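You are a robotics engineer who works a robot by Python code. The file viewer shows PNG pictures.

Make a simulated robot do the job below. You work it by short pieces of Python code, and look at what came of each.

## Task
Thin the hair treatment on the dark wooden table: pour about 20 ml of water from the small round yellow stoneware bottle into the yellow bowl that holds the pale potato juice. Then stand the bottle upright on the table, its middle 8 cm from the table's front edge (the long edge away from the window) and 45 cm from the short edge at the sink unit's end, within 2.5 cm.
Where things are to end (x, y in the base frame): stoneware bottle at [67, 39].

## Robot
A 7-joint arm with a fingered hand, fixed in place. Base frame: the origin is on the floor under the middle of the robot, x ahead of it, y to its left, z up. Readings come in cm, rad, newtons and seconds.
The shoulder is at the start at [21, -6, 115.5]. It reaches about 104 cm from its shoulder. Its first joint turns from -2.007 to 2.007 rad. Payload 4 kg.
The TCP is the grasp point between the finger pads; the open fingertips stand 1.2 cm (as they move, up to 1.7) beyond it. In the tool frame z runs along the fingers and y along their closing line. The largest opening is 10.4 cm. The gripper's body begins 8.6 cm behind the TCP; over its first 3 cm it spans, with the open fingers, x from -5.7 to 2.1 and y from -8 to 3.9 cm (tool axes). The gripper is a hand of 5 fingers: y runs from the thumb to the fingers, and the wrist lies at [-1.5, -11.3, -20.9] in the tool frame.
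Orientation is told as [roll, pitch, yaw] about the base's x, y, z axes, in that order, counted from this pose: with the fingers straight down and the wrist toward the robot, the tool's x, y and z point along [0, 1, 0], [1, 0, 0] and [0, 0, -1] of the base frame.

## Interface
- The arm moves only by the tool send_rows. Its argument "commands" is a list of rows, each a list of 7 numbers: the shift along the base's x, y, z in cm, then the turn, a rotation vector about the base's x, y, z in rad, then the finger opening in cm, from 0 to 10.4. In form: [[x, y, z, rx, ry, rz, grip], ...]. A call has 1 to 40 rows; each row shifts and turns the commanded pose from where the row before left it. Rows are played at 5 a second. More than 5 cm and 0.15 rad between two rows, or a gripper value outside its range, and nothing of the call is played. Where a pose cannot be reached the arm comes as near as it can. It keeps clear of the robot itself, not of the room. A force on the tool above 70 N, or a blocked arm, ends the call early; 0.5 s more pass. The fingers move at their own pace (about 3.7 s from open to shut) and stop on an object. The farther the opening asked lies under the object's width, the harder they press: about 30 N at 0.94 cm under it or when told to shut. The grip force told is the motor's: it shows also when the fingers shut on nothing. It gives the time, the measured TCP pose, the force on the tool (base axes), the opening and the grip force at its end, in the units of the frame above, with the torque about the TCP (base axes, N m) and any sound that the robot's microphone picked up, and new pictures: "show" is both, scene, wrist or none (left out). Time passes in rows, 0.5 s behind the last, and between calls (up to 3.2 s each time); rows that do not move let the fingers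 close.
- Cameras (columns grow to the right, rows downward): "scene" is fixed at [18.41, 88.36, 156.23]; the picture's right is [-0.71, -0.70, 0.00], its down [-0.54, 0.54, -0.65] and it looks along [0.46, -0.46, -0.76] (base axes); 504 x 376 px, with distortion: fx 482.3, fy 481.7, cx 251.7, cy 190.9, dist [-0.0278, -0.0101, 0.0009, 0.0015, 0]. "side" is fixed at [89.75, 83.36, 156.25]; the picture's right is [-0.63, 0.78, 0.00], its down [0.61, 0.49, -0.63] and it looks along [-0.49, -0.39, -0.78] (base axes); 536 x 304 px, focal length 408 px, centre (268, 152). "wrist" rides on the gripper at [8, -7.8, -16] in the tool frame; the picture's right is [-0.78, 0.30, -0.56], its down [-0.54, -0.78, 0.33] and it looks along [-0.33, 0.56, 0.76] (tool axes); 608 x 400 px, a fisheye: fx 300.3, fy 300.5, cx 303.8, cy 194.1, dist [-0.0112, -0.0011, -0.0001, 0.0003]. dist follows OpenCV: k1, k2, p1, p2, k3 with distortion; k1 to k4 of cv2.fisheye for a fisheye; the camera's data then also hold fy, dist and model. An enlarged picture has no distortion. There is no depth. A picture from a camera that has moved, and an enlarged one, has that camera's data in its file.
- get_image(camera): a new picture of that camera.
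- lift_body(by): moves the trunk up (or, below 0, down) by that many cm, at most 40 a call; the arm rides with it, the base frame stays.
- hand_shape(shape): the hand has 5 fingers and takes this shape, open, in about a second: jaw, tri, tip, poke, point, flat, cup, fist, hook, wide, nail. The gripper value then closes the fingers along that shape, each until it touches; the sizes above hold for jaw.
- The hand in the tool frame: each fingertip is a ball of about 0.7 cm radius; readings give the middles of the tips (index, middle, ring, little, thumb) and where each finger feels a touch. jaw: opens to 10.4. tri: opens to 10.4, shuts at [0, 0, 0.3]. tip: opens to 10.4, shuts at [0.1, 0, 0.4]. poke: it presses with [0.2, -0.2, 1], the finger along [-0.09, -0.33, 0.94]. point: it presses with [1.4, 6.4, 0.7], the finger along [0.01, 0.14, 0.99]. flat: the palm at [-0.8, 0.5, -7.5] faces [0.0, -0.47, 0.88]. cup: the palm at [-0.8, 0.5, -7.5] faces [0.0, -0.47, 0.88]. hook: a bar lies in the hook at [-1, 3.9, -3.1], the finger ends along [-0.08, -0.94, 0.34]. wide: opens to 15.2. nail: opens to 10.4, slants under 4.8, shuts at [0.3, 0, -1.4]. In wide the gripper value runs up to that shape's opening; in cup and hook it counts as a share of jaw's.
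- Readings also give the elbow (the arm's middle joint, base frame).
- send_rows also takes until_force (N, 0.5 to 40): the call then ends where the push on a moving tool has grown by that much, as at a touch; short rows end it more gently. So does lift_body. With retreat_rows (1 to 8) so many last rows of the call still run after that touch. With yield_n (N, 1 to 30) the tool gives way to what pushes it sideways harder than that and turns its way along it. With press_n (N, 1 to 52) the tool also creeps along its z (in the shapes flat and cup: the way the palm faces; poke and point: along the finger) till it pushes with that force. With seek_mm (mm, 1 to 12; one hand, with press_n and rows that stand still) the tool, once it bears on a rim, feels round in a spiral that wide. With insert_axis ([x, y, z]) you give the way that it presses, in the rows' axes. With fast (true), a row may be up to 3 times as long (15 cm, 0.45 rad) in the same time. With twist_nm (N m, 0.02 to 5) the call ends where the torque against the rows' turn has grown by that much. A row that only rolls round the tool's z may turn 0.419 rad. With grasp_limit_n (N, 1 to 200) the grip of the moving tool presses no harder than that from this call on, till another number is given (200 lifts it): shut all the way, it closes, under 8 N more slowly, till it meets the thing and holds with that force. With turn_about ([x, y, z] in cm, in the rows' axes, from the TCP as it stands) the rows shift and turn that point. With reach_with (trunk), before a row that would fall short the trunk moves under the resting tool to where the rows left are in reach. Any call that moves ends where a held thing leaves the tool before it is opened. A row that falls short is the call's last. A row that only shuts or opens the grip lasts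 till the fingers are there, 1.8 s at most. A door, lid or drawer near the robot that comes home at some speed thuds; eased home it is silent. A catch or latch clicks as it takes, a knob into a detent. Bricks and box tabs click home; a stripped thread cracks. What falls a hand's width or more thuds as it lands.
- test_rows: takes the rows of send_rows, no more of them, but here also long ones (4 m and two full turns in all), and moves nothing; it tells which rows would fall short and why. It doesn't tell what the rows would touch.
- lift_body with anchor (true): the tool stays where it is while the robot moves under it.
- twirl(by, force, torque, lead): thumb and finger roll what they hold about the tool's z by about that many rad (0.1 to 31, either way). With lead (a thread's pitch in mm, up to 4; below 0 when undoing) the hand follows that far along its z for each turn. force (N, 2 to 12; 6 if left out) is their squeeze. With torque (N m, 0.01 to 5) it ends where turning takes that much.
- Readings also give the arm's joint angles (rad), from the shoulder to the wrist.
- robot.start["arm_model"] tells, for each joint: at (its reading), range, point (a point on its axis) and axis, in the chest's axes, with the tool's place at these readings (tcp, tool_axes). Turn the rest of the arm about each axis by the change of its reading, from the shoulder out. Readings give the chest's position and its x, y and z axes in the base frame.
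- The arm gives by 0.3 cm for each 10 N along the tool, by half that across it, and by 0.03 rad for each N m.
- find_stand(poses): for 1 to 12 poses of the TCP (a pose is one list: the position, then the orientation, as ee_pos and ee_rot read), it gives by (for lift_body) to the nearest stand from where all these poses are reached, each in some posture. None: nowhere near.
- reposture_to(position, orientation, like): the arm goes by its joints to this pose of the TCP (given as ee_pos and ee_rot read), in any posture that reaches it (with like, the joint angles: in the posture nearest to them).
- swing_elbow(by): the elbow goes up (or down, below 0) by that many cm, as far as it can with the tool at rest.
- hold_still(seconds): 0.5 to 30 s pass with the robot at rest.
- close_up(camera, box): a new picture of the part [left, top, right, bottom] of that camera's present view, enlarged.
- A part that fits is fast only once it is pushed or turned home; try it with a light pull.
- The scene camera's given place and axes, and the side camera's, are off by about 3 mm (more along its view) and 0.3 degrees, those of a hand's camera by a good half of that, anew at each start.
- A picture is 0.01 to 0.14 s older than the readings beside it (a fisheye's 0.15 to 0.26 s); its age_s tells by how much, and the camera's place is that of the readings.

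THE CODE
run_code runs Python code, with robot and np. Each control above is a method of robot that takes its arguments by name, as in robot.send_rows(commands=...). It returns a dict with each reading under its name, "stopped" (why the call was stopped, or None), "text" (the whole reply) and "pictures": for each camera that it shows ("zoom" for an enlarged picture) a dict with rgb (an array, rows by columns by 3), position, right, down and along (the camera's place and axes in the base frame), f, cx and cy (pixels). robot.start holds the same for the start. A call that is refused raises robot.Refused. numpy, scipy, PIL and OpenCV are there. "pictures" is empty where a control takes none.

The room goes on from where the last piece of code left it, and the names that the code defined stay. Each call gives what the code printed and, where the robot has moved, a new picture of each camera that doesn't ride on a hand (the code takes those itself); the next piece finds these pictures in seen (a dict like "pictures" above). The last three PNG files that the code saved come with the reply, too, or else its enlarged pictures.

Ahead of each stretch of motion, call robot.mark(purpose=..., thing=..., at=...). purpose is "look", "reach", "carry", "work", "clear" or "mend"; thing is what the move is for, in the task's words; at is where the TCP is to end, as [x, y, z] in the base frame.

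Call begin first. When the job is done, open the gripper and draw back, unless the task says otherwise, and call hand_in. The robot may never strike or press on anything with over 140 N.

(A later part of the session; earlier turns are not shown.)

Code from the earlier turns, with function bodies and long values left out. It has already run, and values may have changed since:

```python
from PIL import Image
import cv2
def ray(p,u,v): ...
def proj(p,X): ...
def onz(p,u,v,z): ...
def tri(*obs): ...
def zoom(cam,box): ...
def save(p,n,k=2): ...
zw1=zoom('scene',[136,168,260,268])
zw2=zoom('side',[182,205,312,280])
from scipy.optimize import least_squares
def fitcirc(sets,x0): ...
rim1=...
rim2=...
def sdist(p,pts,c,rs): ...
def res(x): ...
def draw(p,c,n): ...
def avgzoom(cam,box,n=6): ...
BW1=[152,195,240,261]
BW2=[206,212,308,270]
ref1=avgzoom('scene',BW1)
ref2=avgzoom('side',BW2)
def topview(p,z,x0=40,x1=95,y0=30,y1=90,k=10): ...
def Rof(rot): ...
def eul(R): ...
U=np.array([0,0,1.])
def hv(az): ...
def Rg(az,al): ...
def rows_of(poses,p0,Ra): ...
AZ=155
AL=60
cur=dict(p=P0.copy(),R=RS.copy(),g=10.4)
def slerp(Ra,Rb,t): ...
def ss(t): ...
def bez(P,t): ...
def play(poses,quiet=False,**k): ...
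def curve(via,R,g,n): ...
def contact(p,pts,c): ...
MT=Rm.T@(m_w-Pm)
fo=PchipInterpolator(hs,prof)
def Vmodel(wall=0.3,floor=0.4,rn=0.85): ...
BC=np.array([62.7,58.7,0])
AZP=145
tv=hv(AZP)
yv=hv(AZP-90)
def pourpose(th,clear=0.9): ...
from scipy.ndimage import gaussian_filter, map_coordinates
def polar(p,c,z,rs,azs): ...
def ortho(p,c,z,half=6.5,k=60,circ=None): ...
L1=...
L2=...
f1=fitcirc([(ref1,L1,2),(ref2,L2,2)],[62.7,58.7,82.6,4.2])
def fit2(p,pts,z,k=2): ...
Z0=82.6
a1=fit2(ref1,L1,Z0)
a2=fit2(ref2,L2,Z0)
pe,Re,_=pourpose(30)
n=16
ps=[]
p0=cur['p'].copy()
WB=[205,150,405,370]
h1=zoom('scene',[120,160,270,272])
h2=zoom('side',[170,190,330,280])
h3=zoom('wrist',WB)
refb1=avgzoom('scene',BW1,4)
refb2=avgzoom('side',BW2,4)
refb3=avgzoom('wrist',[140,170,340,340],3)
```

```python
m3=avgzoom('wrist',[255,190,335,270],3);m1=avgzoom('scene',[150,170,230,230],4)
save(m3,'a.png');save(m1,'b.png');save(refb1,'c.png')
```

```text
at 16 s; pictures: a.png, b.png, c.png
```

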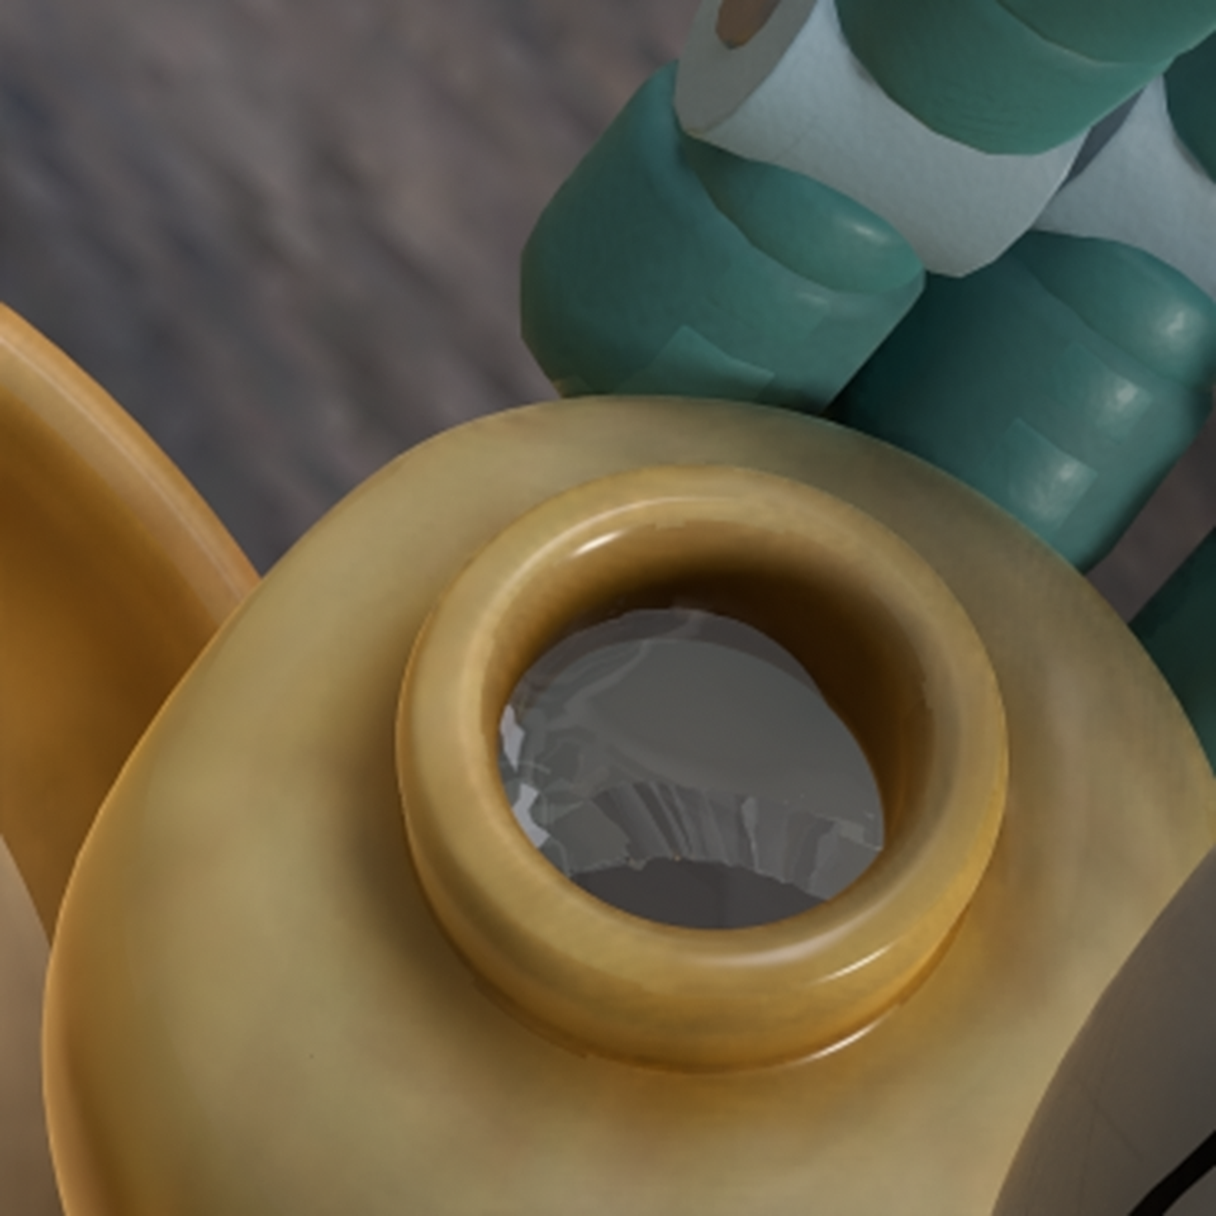

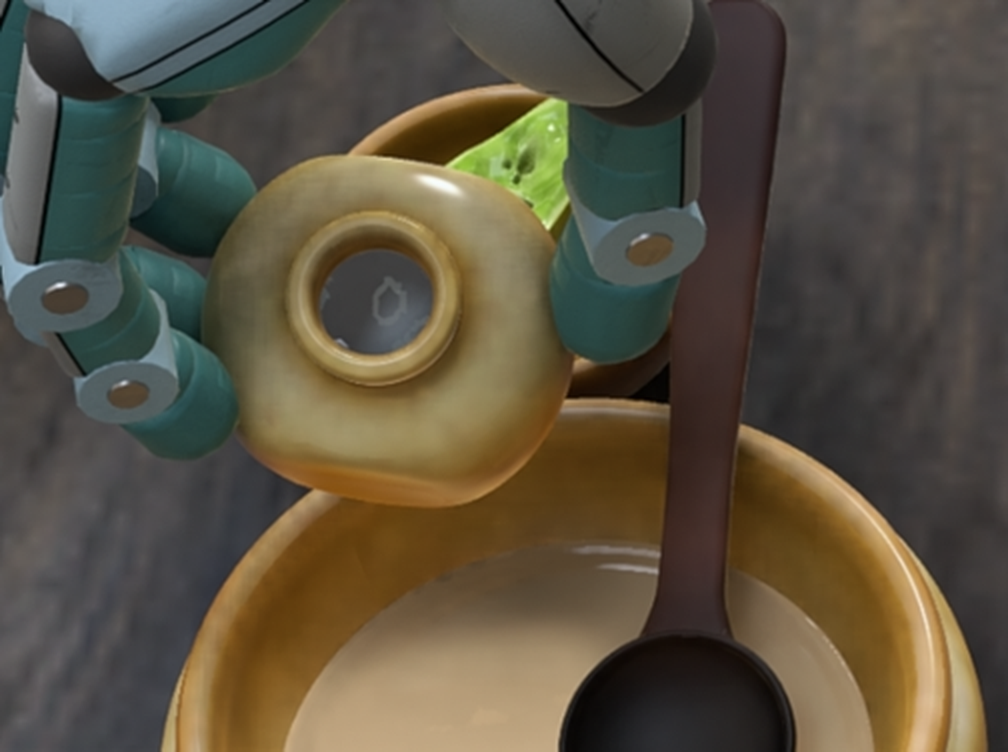

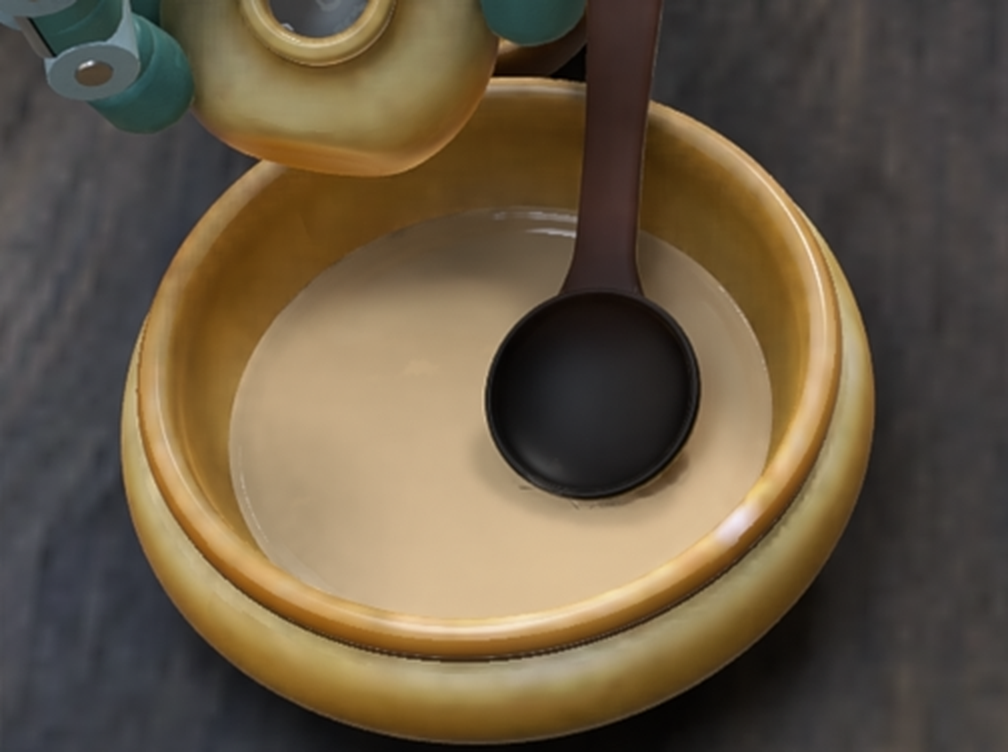

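```python
from scipy.ndimage import gaussian_filter1d
def edges(p,c,z=Z0,r0=4.1,r1=5.3,azs=np.arange(0,360,3.)):
    rs=np.arange(r0,r1,.01);out=[]
    for a in azs:
        I=polar(p,c,z,rs,a+np.linspace(-1.2,1.2,7)).mean(1)
        q=I[:,2]/(I[:,0]+1e-3)
        d=gaussian_filter1d(q,3,order=1);i=12+d[12:-14].argmin()
        qi=q[i-12:i-6].mean();qo=q[i+8:i+14].mean()
        if .48<qi<.85 and qo<.42 and I[i-10,0]>60 and I[i+10,1]>45: out.append([a,rs[i]])
    return np.array(out)
def level(p,c,E,z=Z0):
    O=p['position'];X=np.array([np.r_[c[:2],z]+rr*hv(a) for a,rr in E])
    def res(x):
        Y=O+(X-O)*((x[0]-O[2])/(z-O[2]));return np.hypot(Y[:,0]-c[0],Y[:,1]-c[1])-x[1]
    q=least_squares(res,[z,4.4],loss='cauchy',f_scale=.03);return q.x,np.median(abs(q.fun)),len(E)
def show_edges(p,c,E):
    im=ortho(p,c,Z0)
    for a,rr in E: cv2.circle(im,(int(round((6.5+rr*hv(a)[0])*60)),int(round((6.5-rr*hv(a)[1])*60))),1,(0,0,255),-1)
    return im
np.set_printoptions(precision=3)
C1=a1[0][:2];C2=a2[0][:2];C3=np.array([62.7,58.7])
Eb1=edges(refb1,C1);Eb2=edges(refb2,C2);Eb3=edges(refb3,C3)
print(level(refb1,C1,Eb1),level(refb2,C2,Eb2),level(refb3,C3,Eb3))
print(Eb1.T);print(Eb2.T)
Image.fromarray(np.hstack([show_edges(refb1,C1,Eb1),show_edges(refb2,C2,Eb2)])).save('a.png')
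Image.fromarray(show_edges(refb3,C3,Eb3)).save('b.png')
```

```text
(array([82.698,  4.435]), np.float64(0.01582094058958372), 97) (array([82.848,  4.454]), np.float64(0.004741122959789124), 41) (array([82.757,  4.389]), np.float64(0.007801893072426402), 90)
[[  0.     3.     6.     9.    12.    15.    18.    21.    24.    27.    30.    33.    36.    39.    42.    45.    48.    51.    54.    57.    60.
   63.    66.    69.    72.    75.    84.    87.    90.    93.    96.   114.   117.   120.   123.   126.   129.   132.   135.   138.   141.   144.
  147.   150.   153.   156.   159.   162.   165.   168.   171.   174.   177.   180.   192.   195.   201.   204.   216.   219.   222.   225.   228.
  231.   234.   237.   240.   243.   246.   249.   252.   255.   258.   261.   264.   267.   270.   273.   276.   279.   282.   285.   288.   315.
  321.   324.   327.   330.   333.   336.   339.   342.   345.   348.   351.   354.   357.  ]
 [  4.5    4.49   4.48   4.48   4.48   4.49   4.48   4.48   4.48   4.48   4.48   4.48   4.47   4.48   4.47   4.47   4.47   4.47   4.47   4.47   4.47
    4.47   4.47   4.47   4.46   4.46   4.89   4.83   4.77   4.71   4.66   4.39   4.36   4.33   4.3    4.29   4.26   4.24   4.24   4.22   4.22   4.22
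    4.22   4.22   4.22   4.22   4.22   4.24   4.26   4.27   4.3    4.32   4.36   4.38   4.59   4.61   4.69   4.74   4.43   4.43   4.43   4.43   4.44
    4.44   4.44   4.45   4.45   4.45   4.46   4.46   4.46   4.47   4.47   4.47   4.48   4.48   4.48   4.49   4.49   4.49   4.49   4.49   4.5    4.51
    4.5    4.51   4.49   4.46   4.47   4.48   4.46   4.46   4.51   4.5    4.51   4.5    4.48]]
[[  3.    21.    24.    60.    63.    66.    72.    75.    78.    90.    93.    96.    99.   102.   105.   108.   111.   114.   117.   120.   123.
  126.   129.   132.   135.   138.   144.   159.   168.   183.   186.   189.   192.   195.   198.   201.   204.   207.   210.   213.   357.  ]
 [  4.83   4.25   4.23   4.66   4.68   4.7    4.73   4.76   4.78   4.38   4.39   4.4    4.41   4.41   4.41   4.42   4.42   4.43   4.44   4.45   4.44
    4.45   4.46   4.47   4.46   4.47   4.49   4.52   4.53   4.56   4.57   4.57   4.57   4.58   4.58   4.59   4.59   4.59   4.59   4.6    4.9 ]]
at 16 s; pictures: a.png, b.png
```

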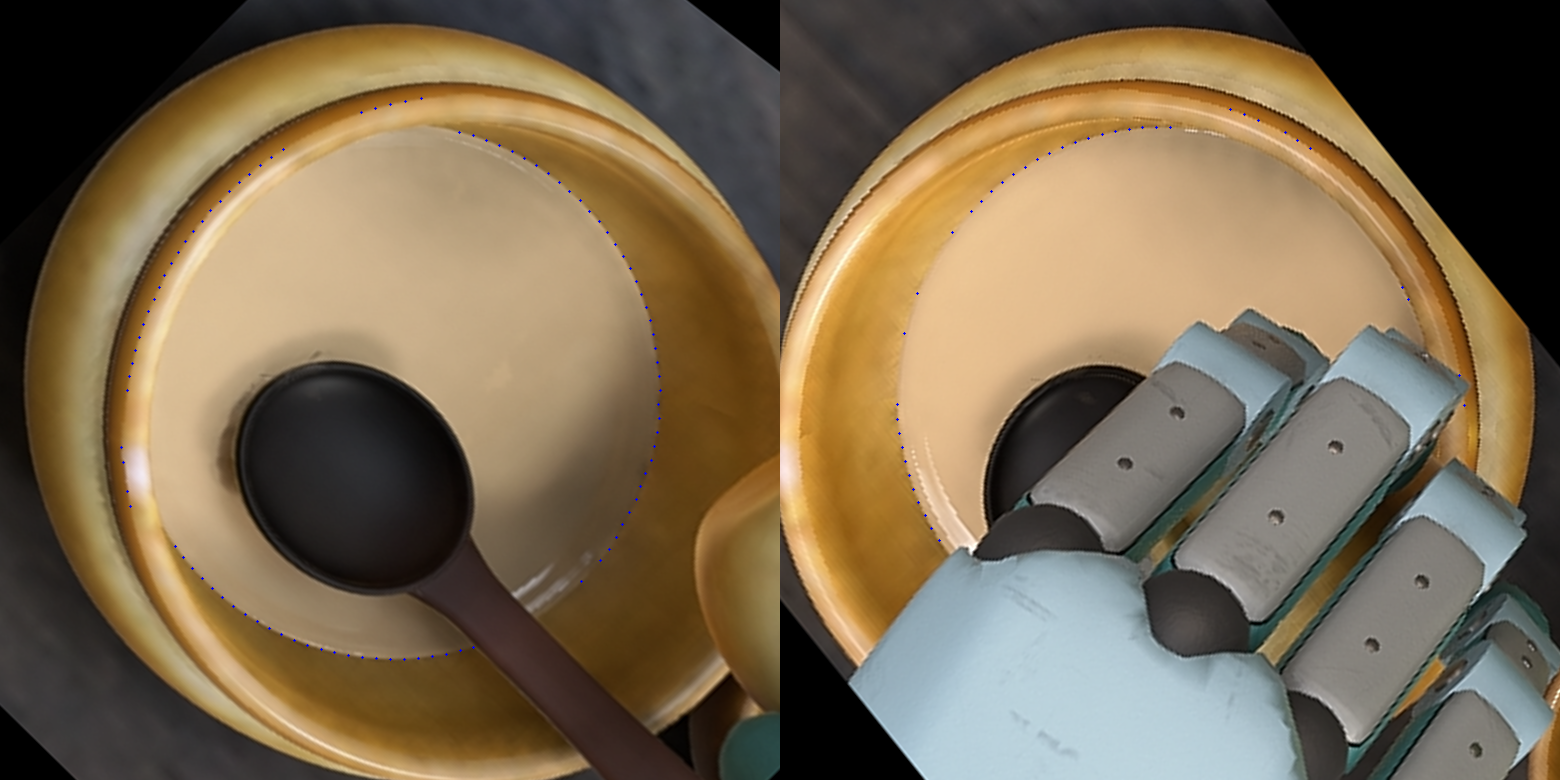

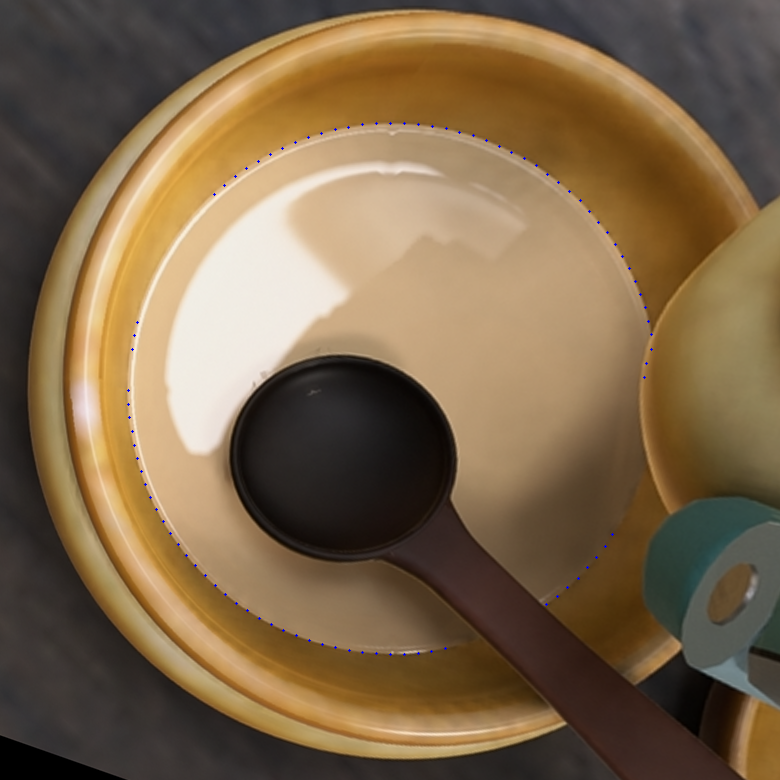

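```python
def pourpose(th,clear=0.8,ft=0.3):
    R=Rg(AZP,AL+th);t=np.radians(th)
    h=np.linspace(0,5.35,60);low=np.min((h-5.9)*np.cos(t)-(fo(h)-1.0)*np.sin(t))
    lip=BC+ft*tv+1.5*yv+U*(84.95+clear-low)
    mouth=lip-1.0*(tv*np.cos(t)-U*np.sin(t))
    return mouth-R@MT,R,3.4
A1=np.r_[np.arange(228,360,3.),np.arange(0,64,3.)];A2=np.arange(111,290,3.)
sel=lambda E,A:E[np.isin(E[:,0],A)]
l1=level(refb1,C1,sel(Eb1,A1))[0];l2=level(refb2,C2,sel(Eb2,A2))[0];print(l1,l2)
def measure(n=3):
    q1=avgzoom('scene',BW1,n);q2=avgzoom('side',BW2,n)
    E1=edges(q1,C1,azs=A1,r1=5.5);E2=edges(q2,C2,azs=A2,r1=5.5)
    for nm,q,c,E,l in (('scene',q1,C1,E1,l1),('side',q2,C2,E2,l2)):
        if len(E)>5:
            x,e,k=level(q,c,E);dz,dr=x-l
            print(nm,'dz %.3f dr %.3f  ml %.1f  res %.3f n %d'%(dz,dr,dz*np.pi*(4.33+dr/2)**2,e,k))
    Image.fromarray(np.hstack([show_edges(q1,C1,E1),show_edges(q2,C2,E2)])).save('a.png')
    return q1,q2,E1,E2
robot.mark(purpose='work',thing='pour water from the stoneware bottle into the yellow bowl',at=pourpose(50)[0].tolist())
n=10
r=play([pourpose(30+20*i/n,0.9-0.1*i/n,-0.9+1.2*ss(min(1,i/4))) for i in range(1,n+1)]);TH=50
WB=[170,150,370,340]
h3=zoom('wrist',WB);save(h3,'c.png');h1=zoom('scene',[130,170,260,268]);save(h1,'b.png')
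M50=measure()
```

```text
[82.652  4.456] [82.853  4.452]
time_s: 18.7
ee_pos: [65.38, 58.94, 89.67]
ee_rot: [-0.347, 0.003, 0.962]
contact_force: [-0.2, 0.7, -1.6]
torque: [0.03, 0.01, -0.01]
gripper_width: 4.23
gripper_force: 11.8
shape: jaw
fingertips: [[0.63, 2.6, 0.43], [-1.11, 2.71, 0.5], [-2.69, 2.1, -0.04], [-4.19, 2.26, -1.26], [0.08, -3.22, 0.29]]
touch: [[0.34, 2.28, 0.49], [-1.19, 2.4, 0.43], [-2.4, 1.68, 0.15], -, [-0.03, -2.71, 0.36]]
joint angles: [-1.11, 1.033, -0.089, 1.332, -1.105, 0.312, 1.004]
elbow: [38.56, 28.41, 134.15]
joints allow a turn about the tool's z of: [1.571, -1.571]
trunk travel left (down, up): [-69.0, 22.0]
chest position: [21.05, 0.2, 115.41]
chest axes: [[1.0, 0.0, -0.0008], [0.0, 1.0, -0.001], [0.0008, 0.001, 1.0]]
scene dz 0.030 dr 0.028  ml 1.8  res 0.004 n 56
side dz -0.028 dr 0.021  ml -1.7  res 0.005 n 14
at 20 s; pictures: scene, side, c.png, b.png, a.png
```

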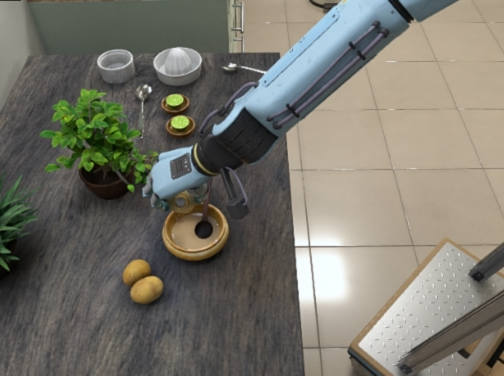

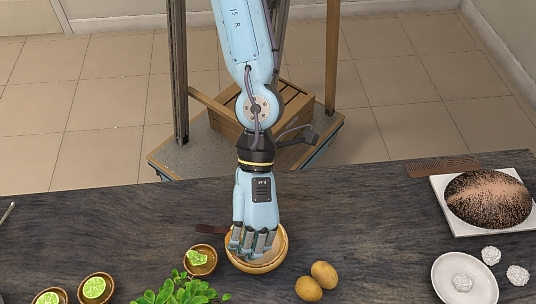

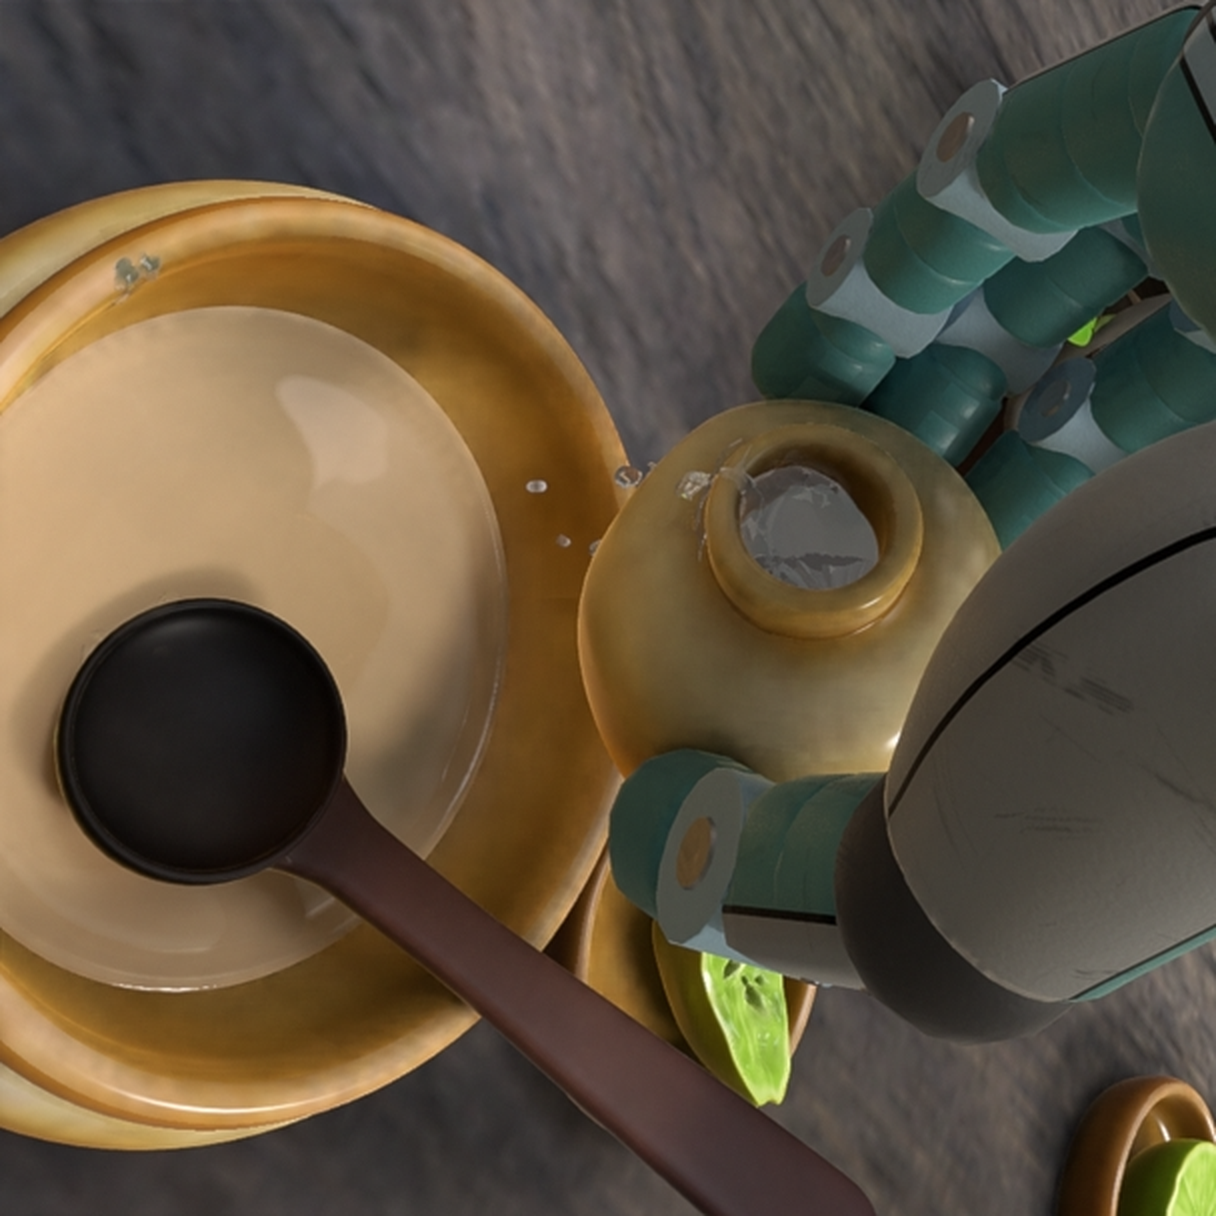

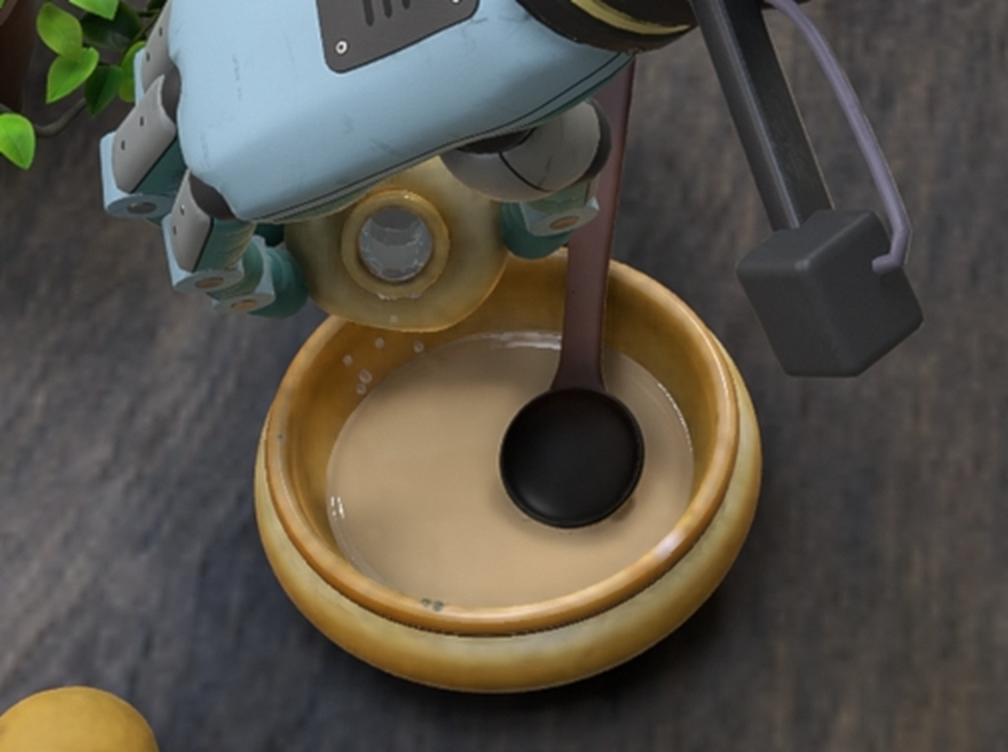

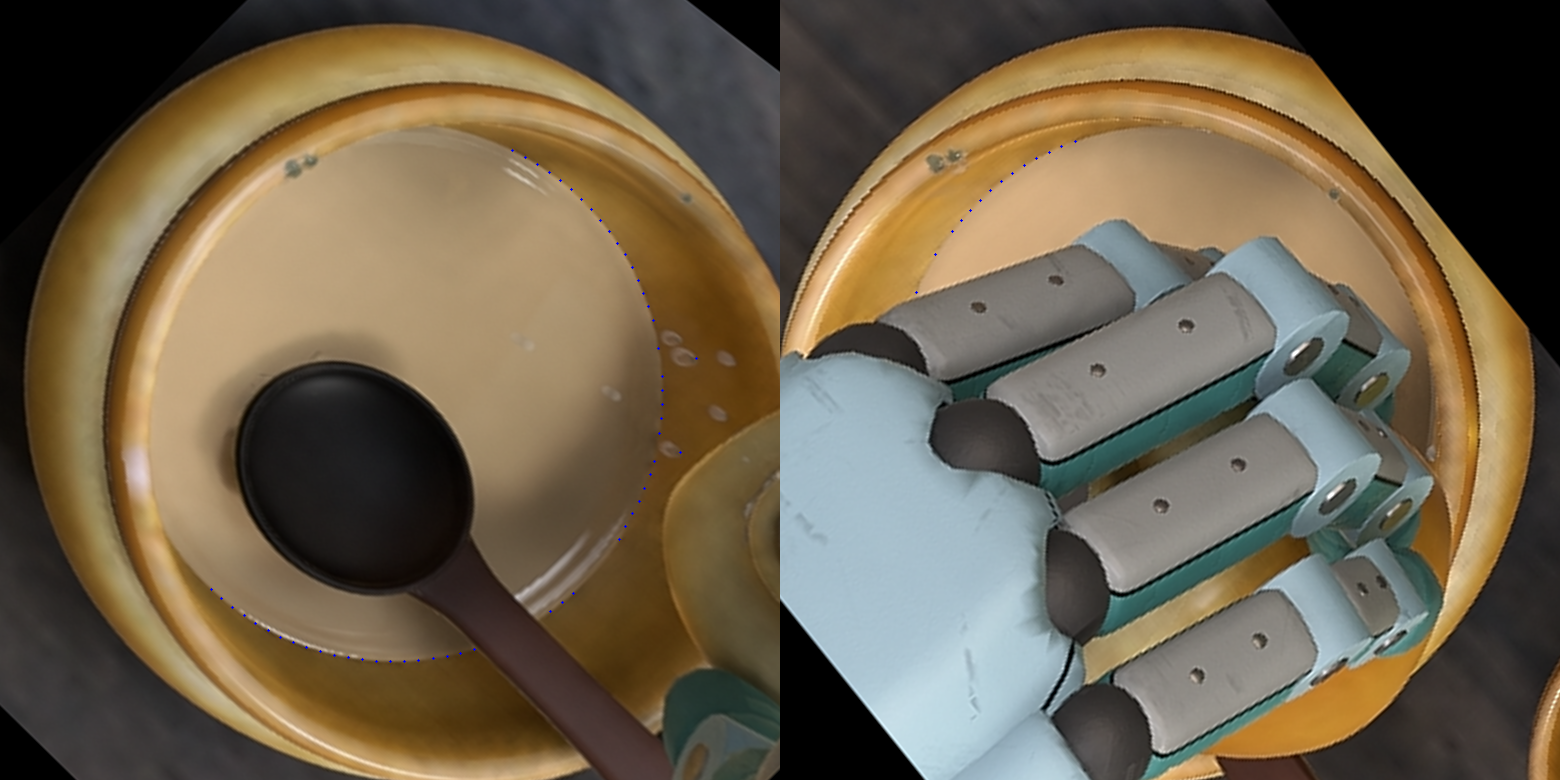

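```python
k3=zoom('wrist',[220,150,400,350]);save(k3,'c.png');h1=zoom('scene',[110,170,270,290]);save(h1,'b.png')
M50b=measure()
print(proj(h1,np.array(r['ee_pos'])+Rof(r['ee_rot'])@MT)*2, cur['p'])
```

```text
scene dz 0.035 dr 0.027  ml 2.1  res 0.004 n 55
side dz -0.028 dr 0.021  ml -1.7  res 0.005 n 14
[[459.901 212.77 ]] [65.456 59.137 89.553]
at 20 s; pictures: c.png, b.png, a.png
```

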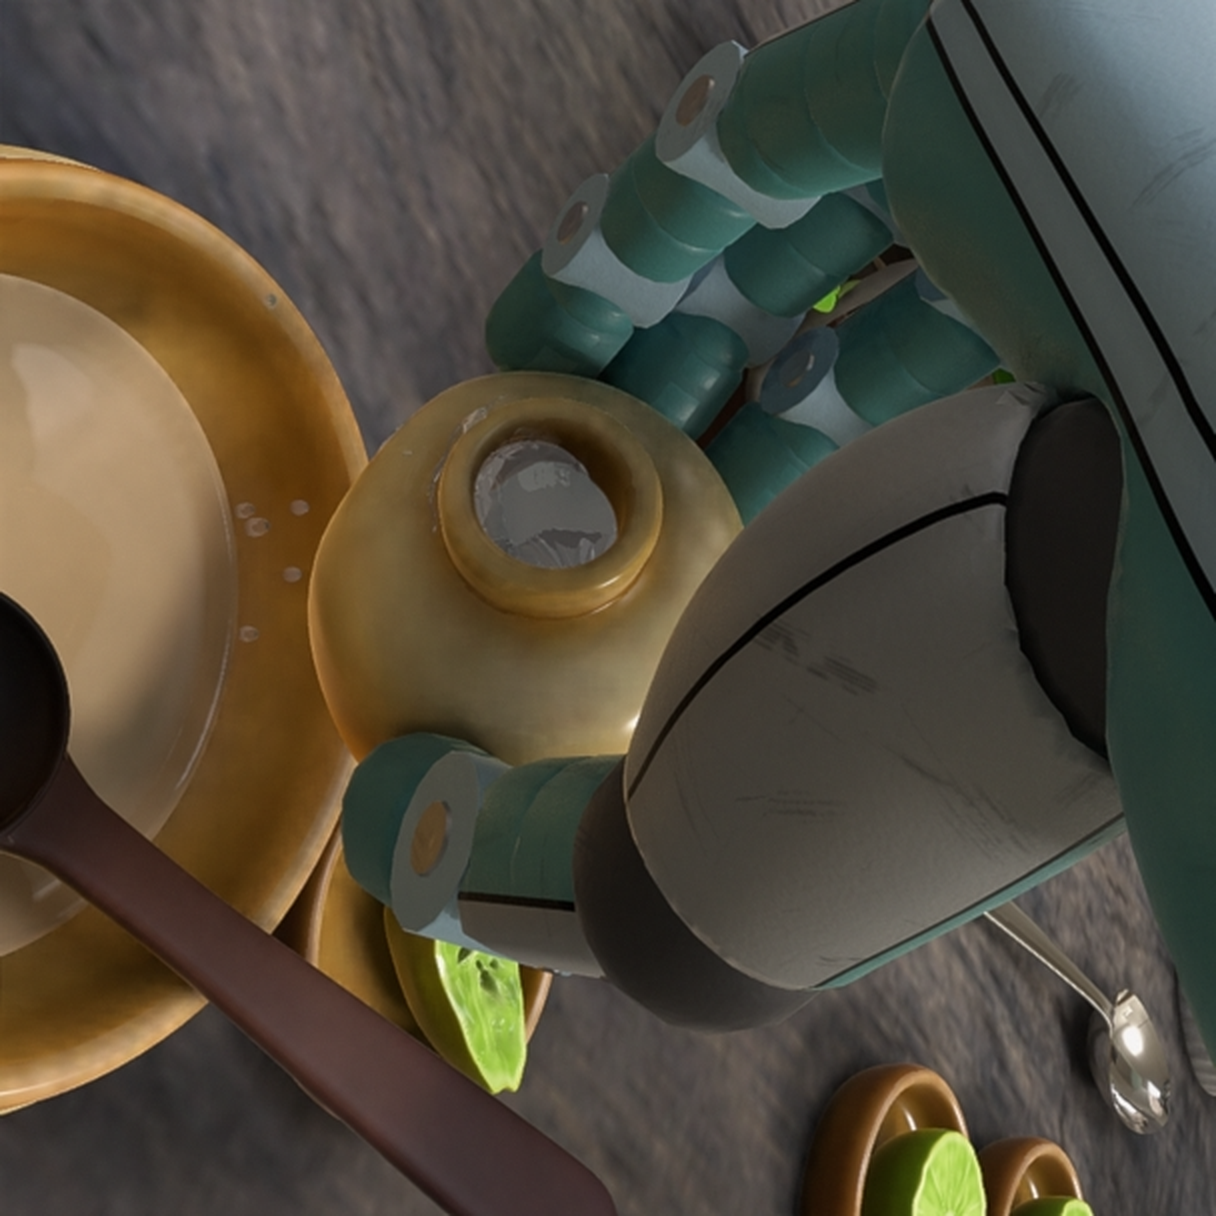

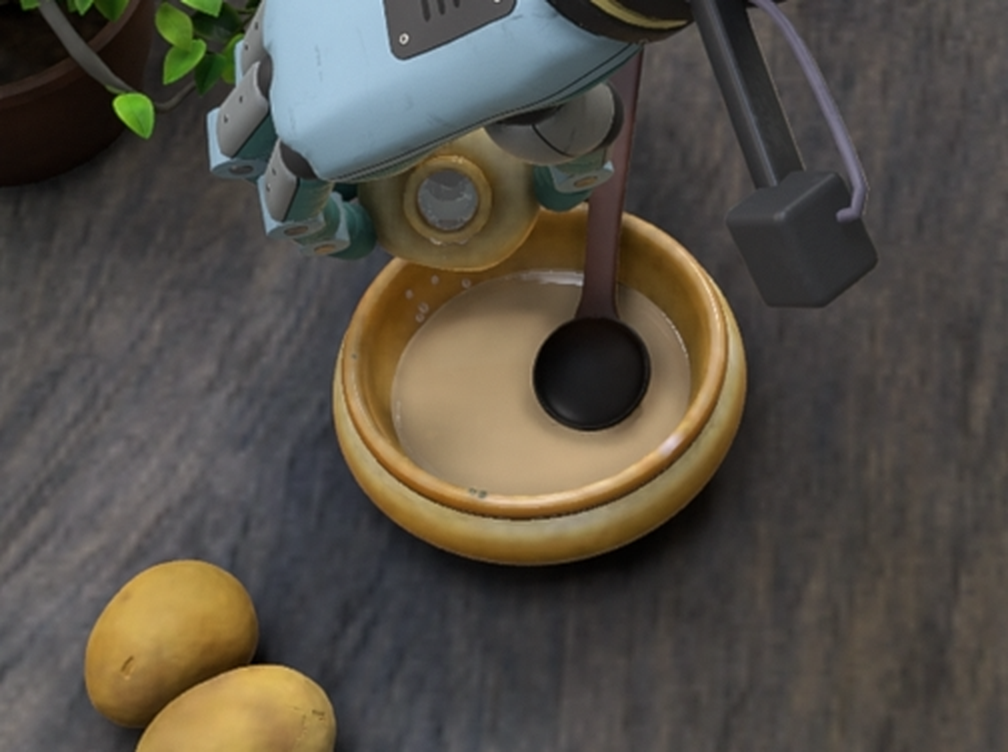

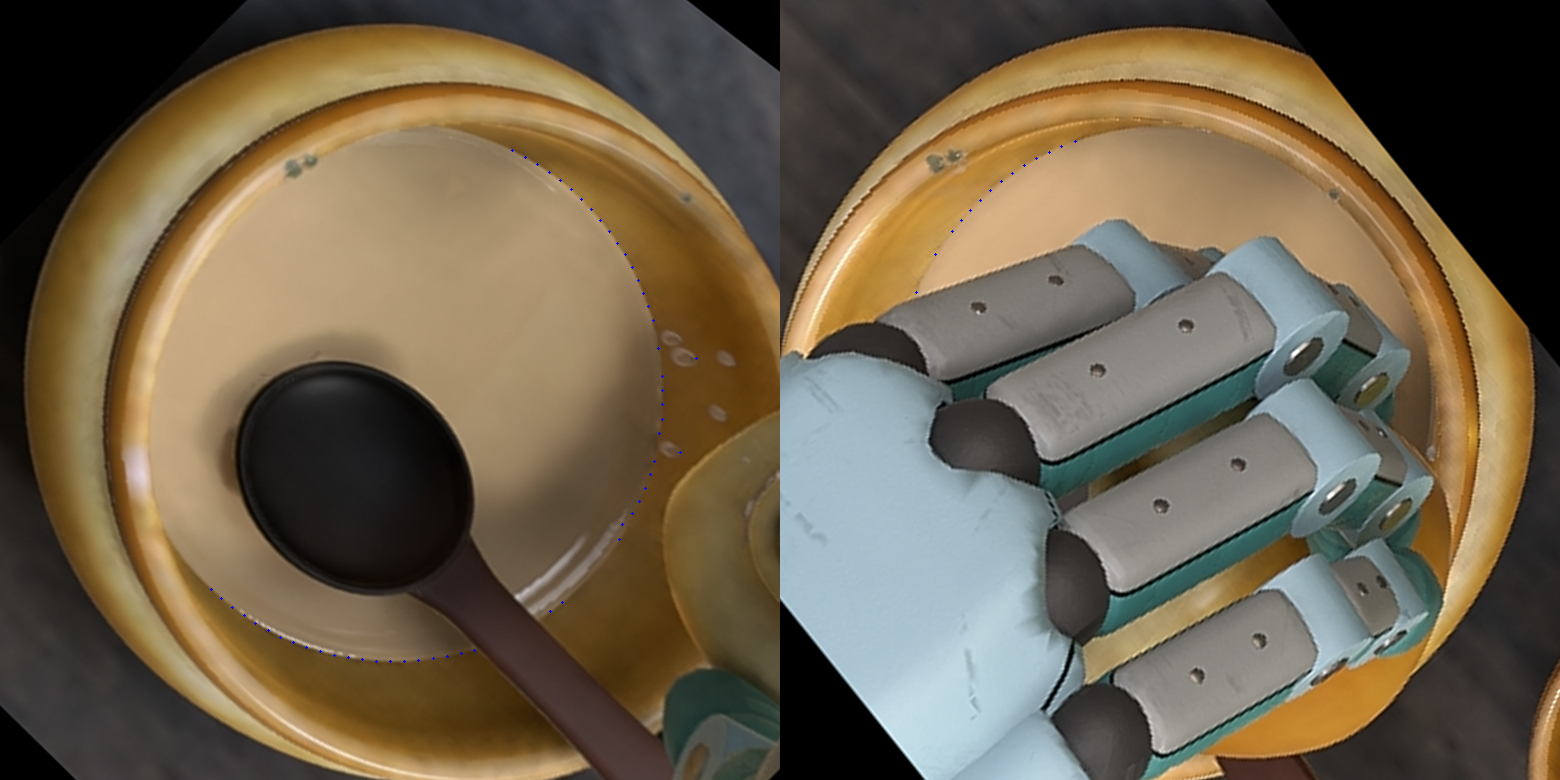

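```python
def pourpose(th,clear=0.35,ft=0.1,fy=1.1):
    R=Rg(AZP,AL+th);t=np.radians(th)
    h=np.linspace(0,5.35,60);low=np.min((h-5.9)*np.cos(t)-(fo(h)-1.0)*np.sin(t))
    lip=BC+ft*tv+fy*yv+U*(84.95+clear-low)
    mouth=lip-1.0*(tv*np.cos(t)-U*np.sin(t))
    return mouth-R@MT,R,3.4
robot.mark(purpose='work',thing='pour water from the stoneware bottle into the yellow bowl',at=pourpose(62)[0].tolist())
n=6
r=play([pourpose(50+12*i/n,0.8-0.45*min(1,i/3),0.3-0.2*min(1,i/3),1.5-0.4*min(1,i/3)) for i in range(1,n+1)]);TH=62
h3=zoom('wrist',WB);save(h3,'c.png');h1=zoom('scene',[130,170,260,268]);save(h1,'b.png')
M62=measure(2)
```

```text
time_s: 22.0
ee_pos: [65.51, 58.72, 88.74]
ee_rot: [-0.554, 0.001, 0.962]
contact_force: [-0.2, -0.6, -0.7]
torque: [0.05, 0.06, -0.01]
gripper_width: 4.23
gripper_force: 11.7
shape: jaw
fingertips: [[0.63, 2.6, 0.43], [-1.11, 2.71, 0.5], [-2.69, 2.1, -0.04], [-4.19, 2.26, -1.26], [0.02, -3.2, 0.29]]
touch: [[0.35, 2.13, 0.5], [-1.11, 2.22, 0.4], [-2.37, 1.67, 0.07], -, [0.0, -2.67, 0.35]]
joint angles: [-1.251, 1.089, -0.241, 1.316, -1.189, 0.403, 1.096]
elbow: [34.21, 30.91, 131.78]
joints allow a turn about the tool's z of: [1.396, -1.571]
trunk travel left (down, up): [-69.0, 22.0]
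chest position: [21.05, 0.21, 115.41]
chest axes: [[1.0, -0.0001, -0.0008], [0.0001, 1.0, -0.0011], [0.0008, 0.0011, 1.0]]
scene dz 0.139 dr 0.086  ml 8.3  res 0.010 n 57
side dz 0.105 dr 0.093  ml 6.3  res 0.003 n 11
at 23 s; pictures: scene, side, c.png, b.png, a.png
```

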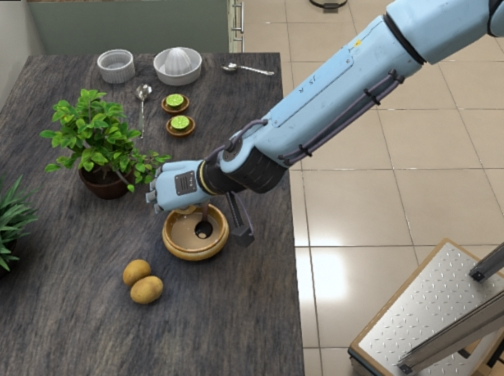

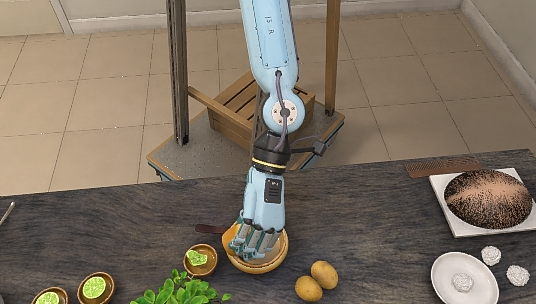

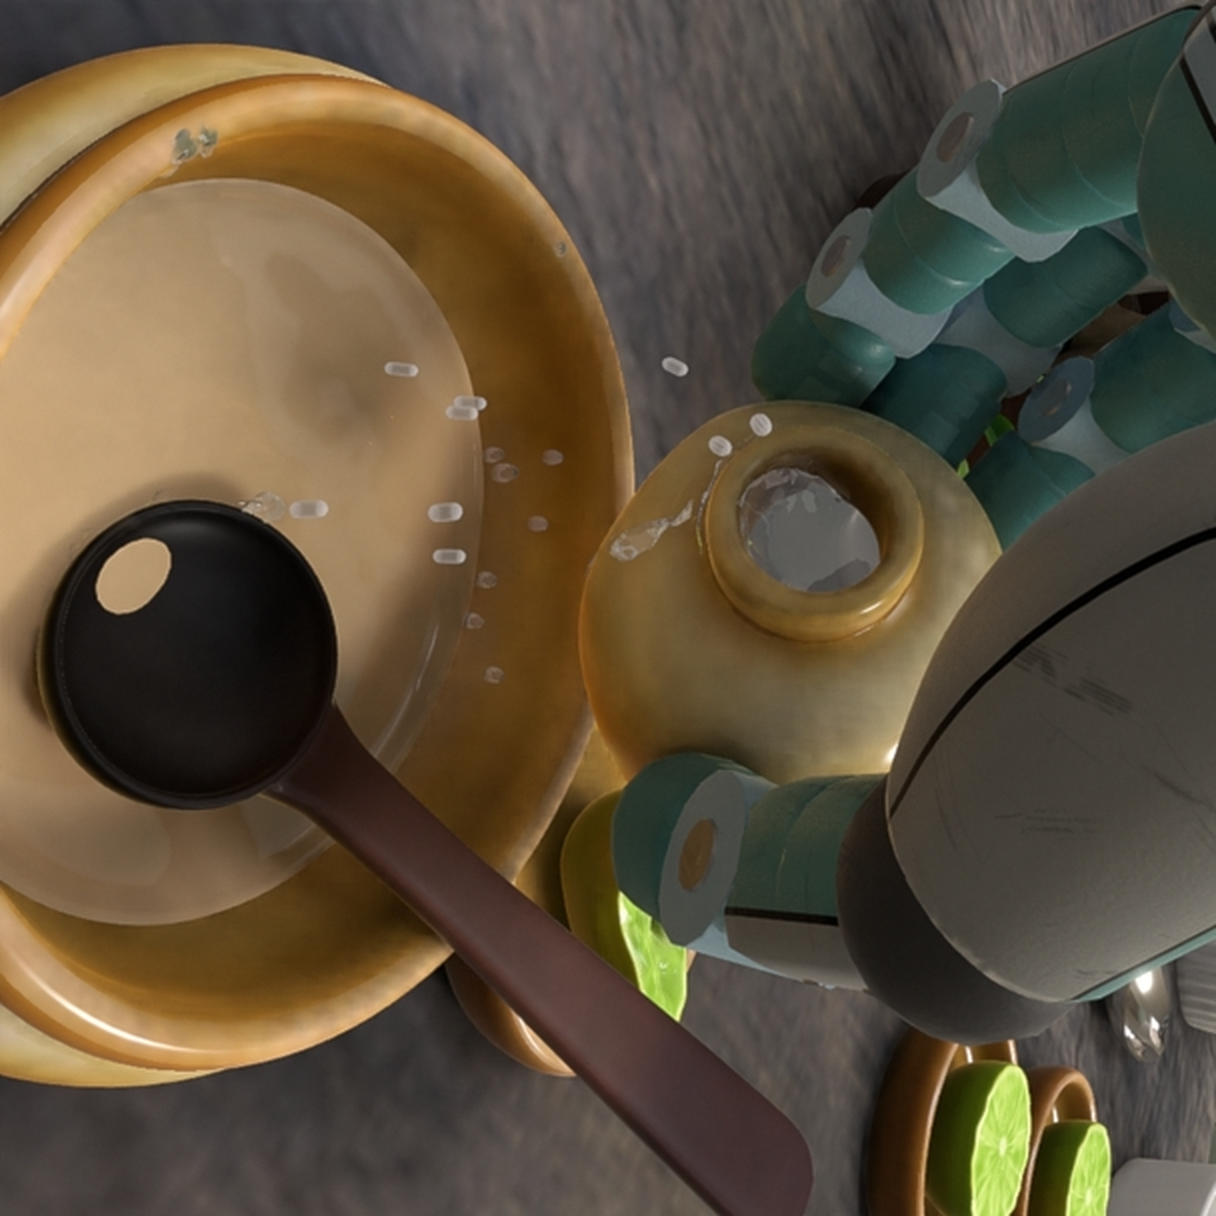

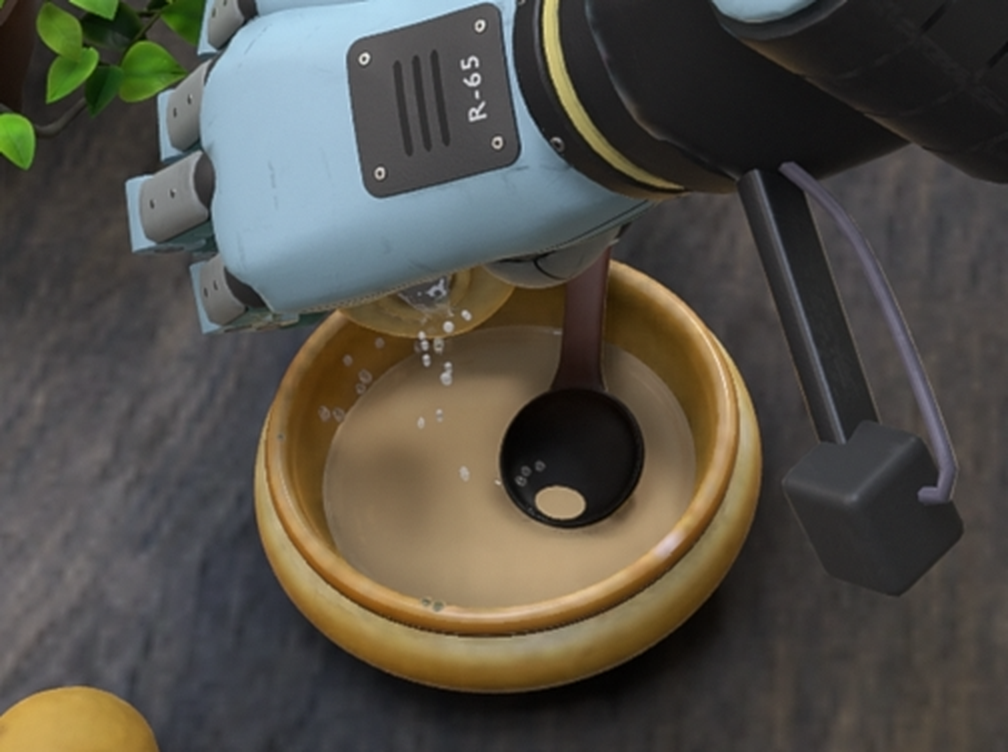

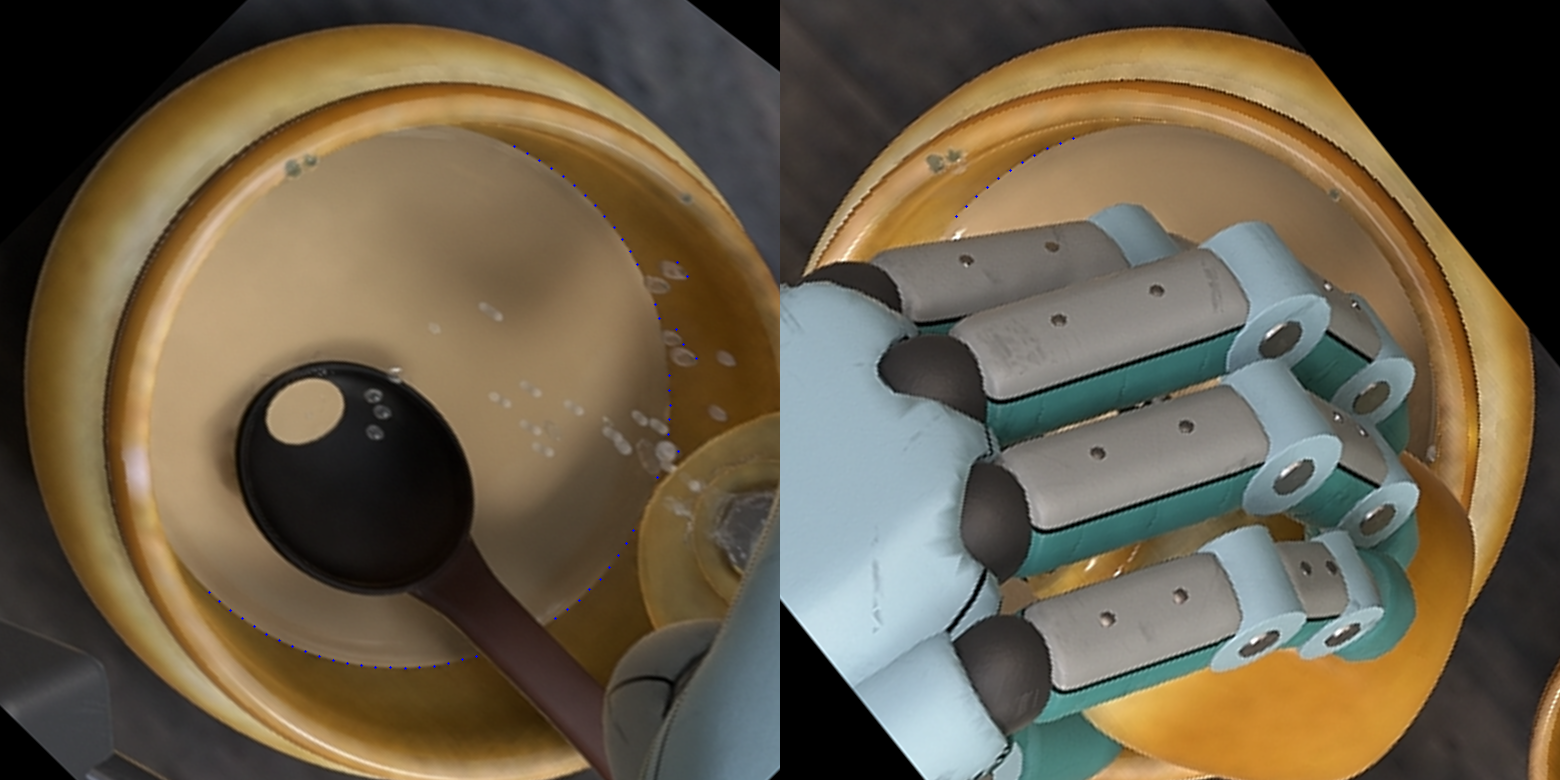

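```python
M62b=measure(2)
q=robot.close_up(camera='wrist',box=WB);print(q['text']);save(q['pictures']['zoom'],'c.png')
def diff(E,Eb):
    d=dict(map(tuple,Eb));return np.array([[a,rr-d[a]] for a,rr in E if a in d])
print(diff(M62b[2],Eb1).T);print(diff(M62b[3],Eb2).T)
```

```text
scene dz 0.157 dr 0.110  ml 9.5  res 0.009 n 60
side dz 0.147 dr 0.109  ml 8.9  res 0.000 n 13
2.62 times; it has an f, cx and cy of its own
[[228.   231.   234.   237.   240.   243.   246.   249.   252.   255.   258.   261.   264.   267.   270.   273.   276.   279.   282.   285.   288.
  315.   321.   324.   327.   330.   333.   339.   342.   345.   348.   351.   354.   357.     0.     3.     6.     9.    12.    15.    18.    21.
   24.    27.    30.    33.    36.    39.    42.    45.    48.    51.    54.    57.    60.    63.  ]
 [  0.1    0.11   0.12   0.12   0.13   0.13   0.13   0.14   0.15   0.15   0.16   0.17   0.17   0.18   0.18   0.18   0.19   0.19   0.2    0.2    0.17
    0.19   0.24   0.23   0.24   0.28   0.22   0.24   0.27   0.22   0.44   0.67   0.19   0.22   0.21   0.21   0.64   0.47   0.39   0.18   0.19   0.85
    0.79   0.18   0.17   0.16   0.16   0.15   0.15   0.14   0.14   0.13   0.12   0.12   0.11   0.1 ]]
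[[111.   114.   117.   120.   123.   126.   129.   132.   135.   138.   144.  ]
 [  0.09   0.09   0.09   0.09   0.11   0.11   0.11   0.11   0.13   0.13   0.14]]
at 27 s; pictures: a.png, c.png
```

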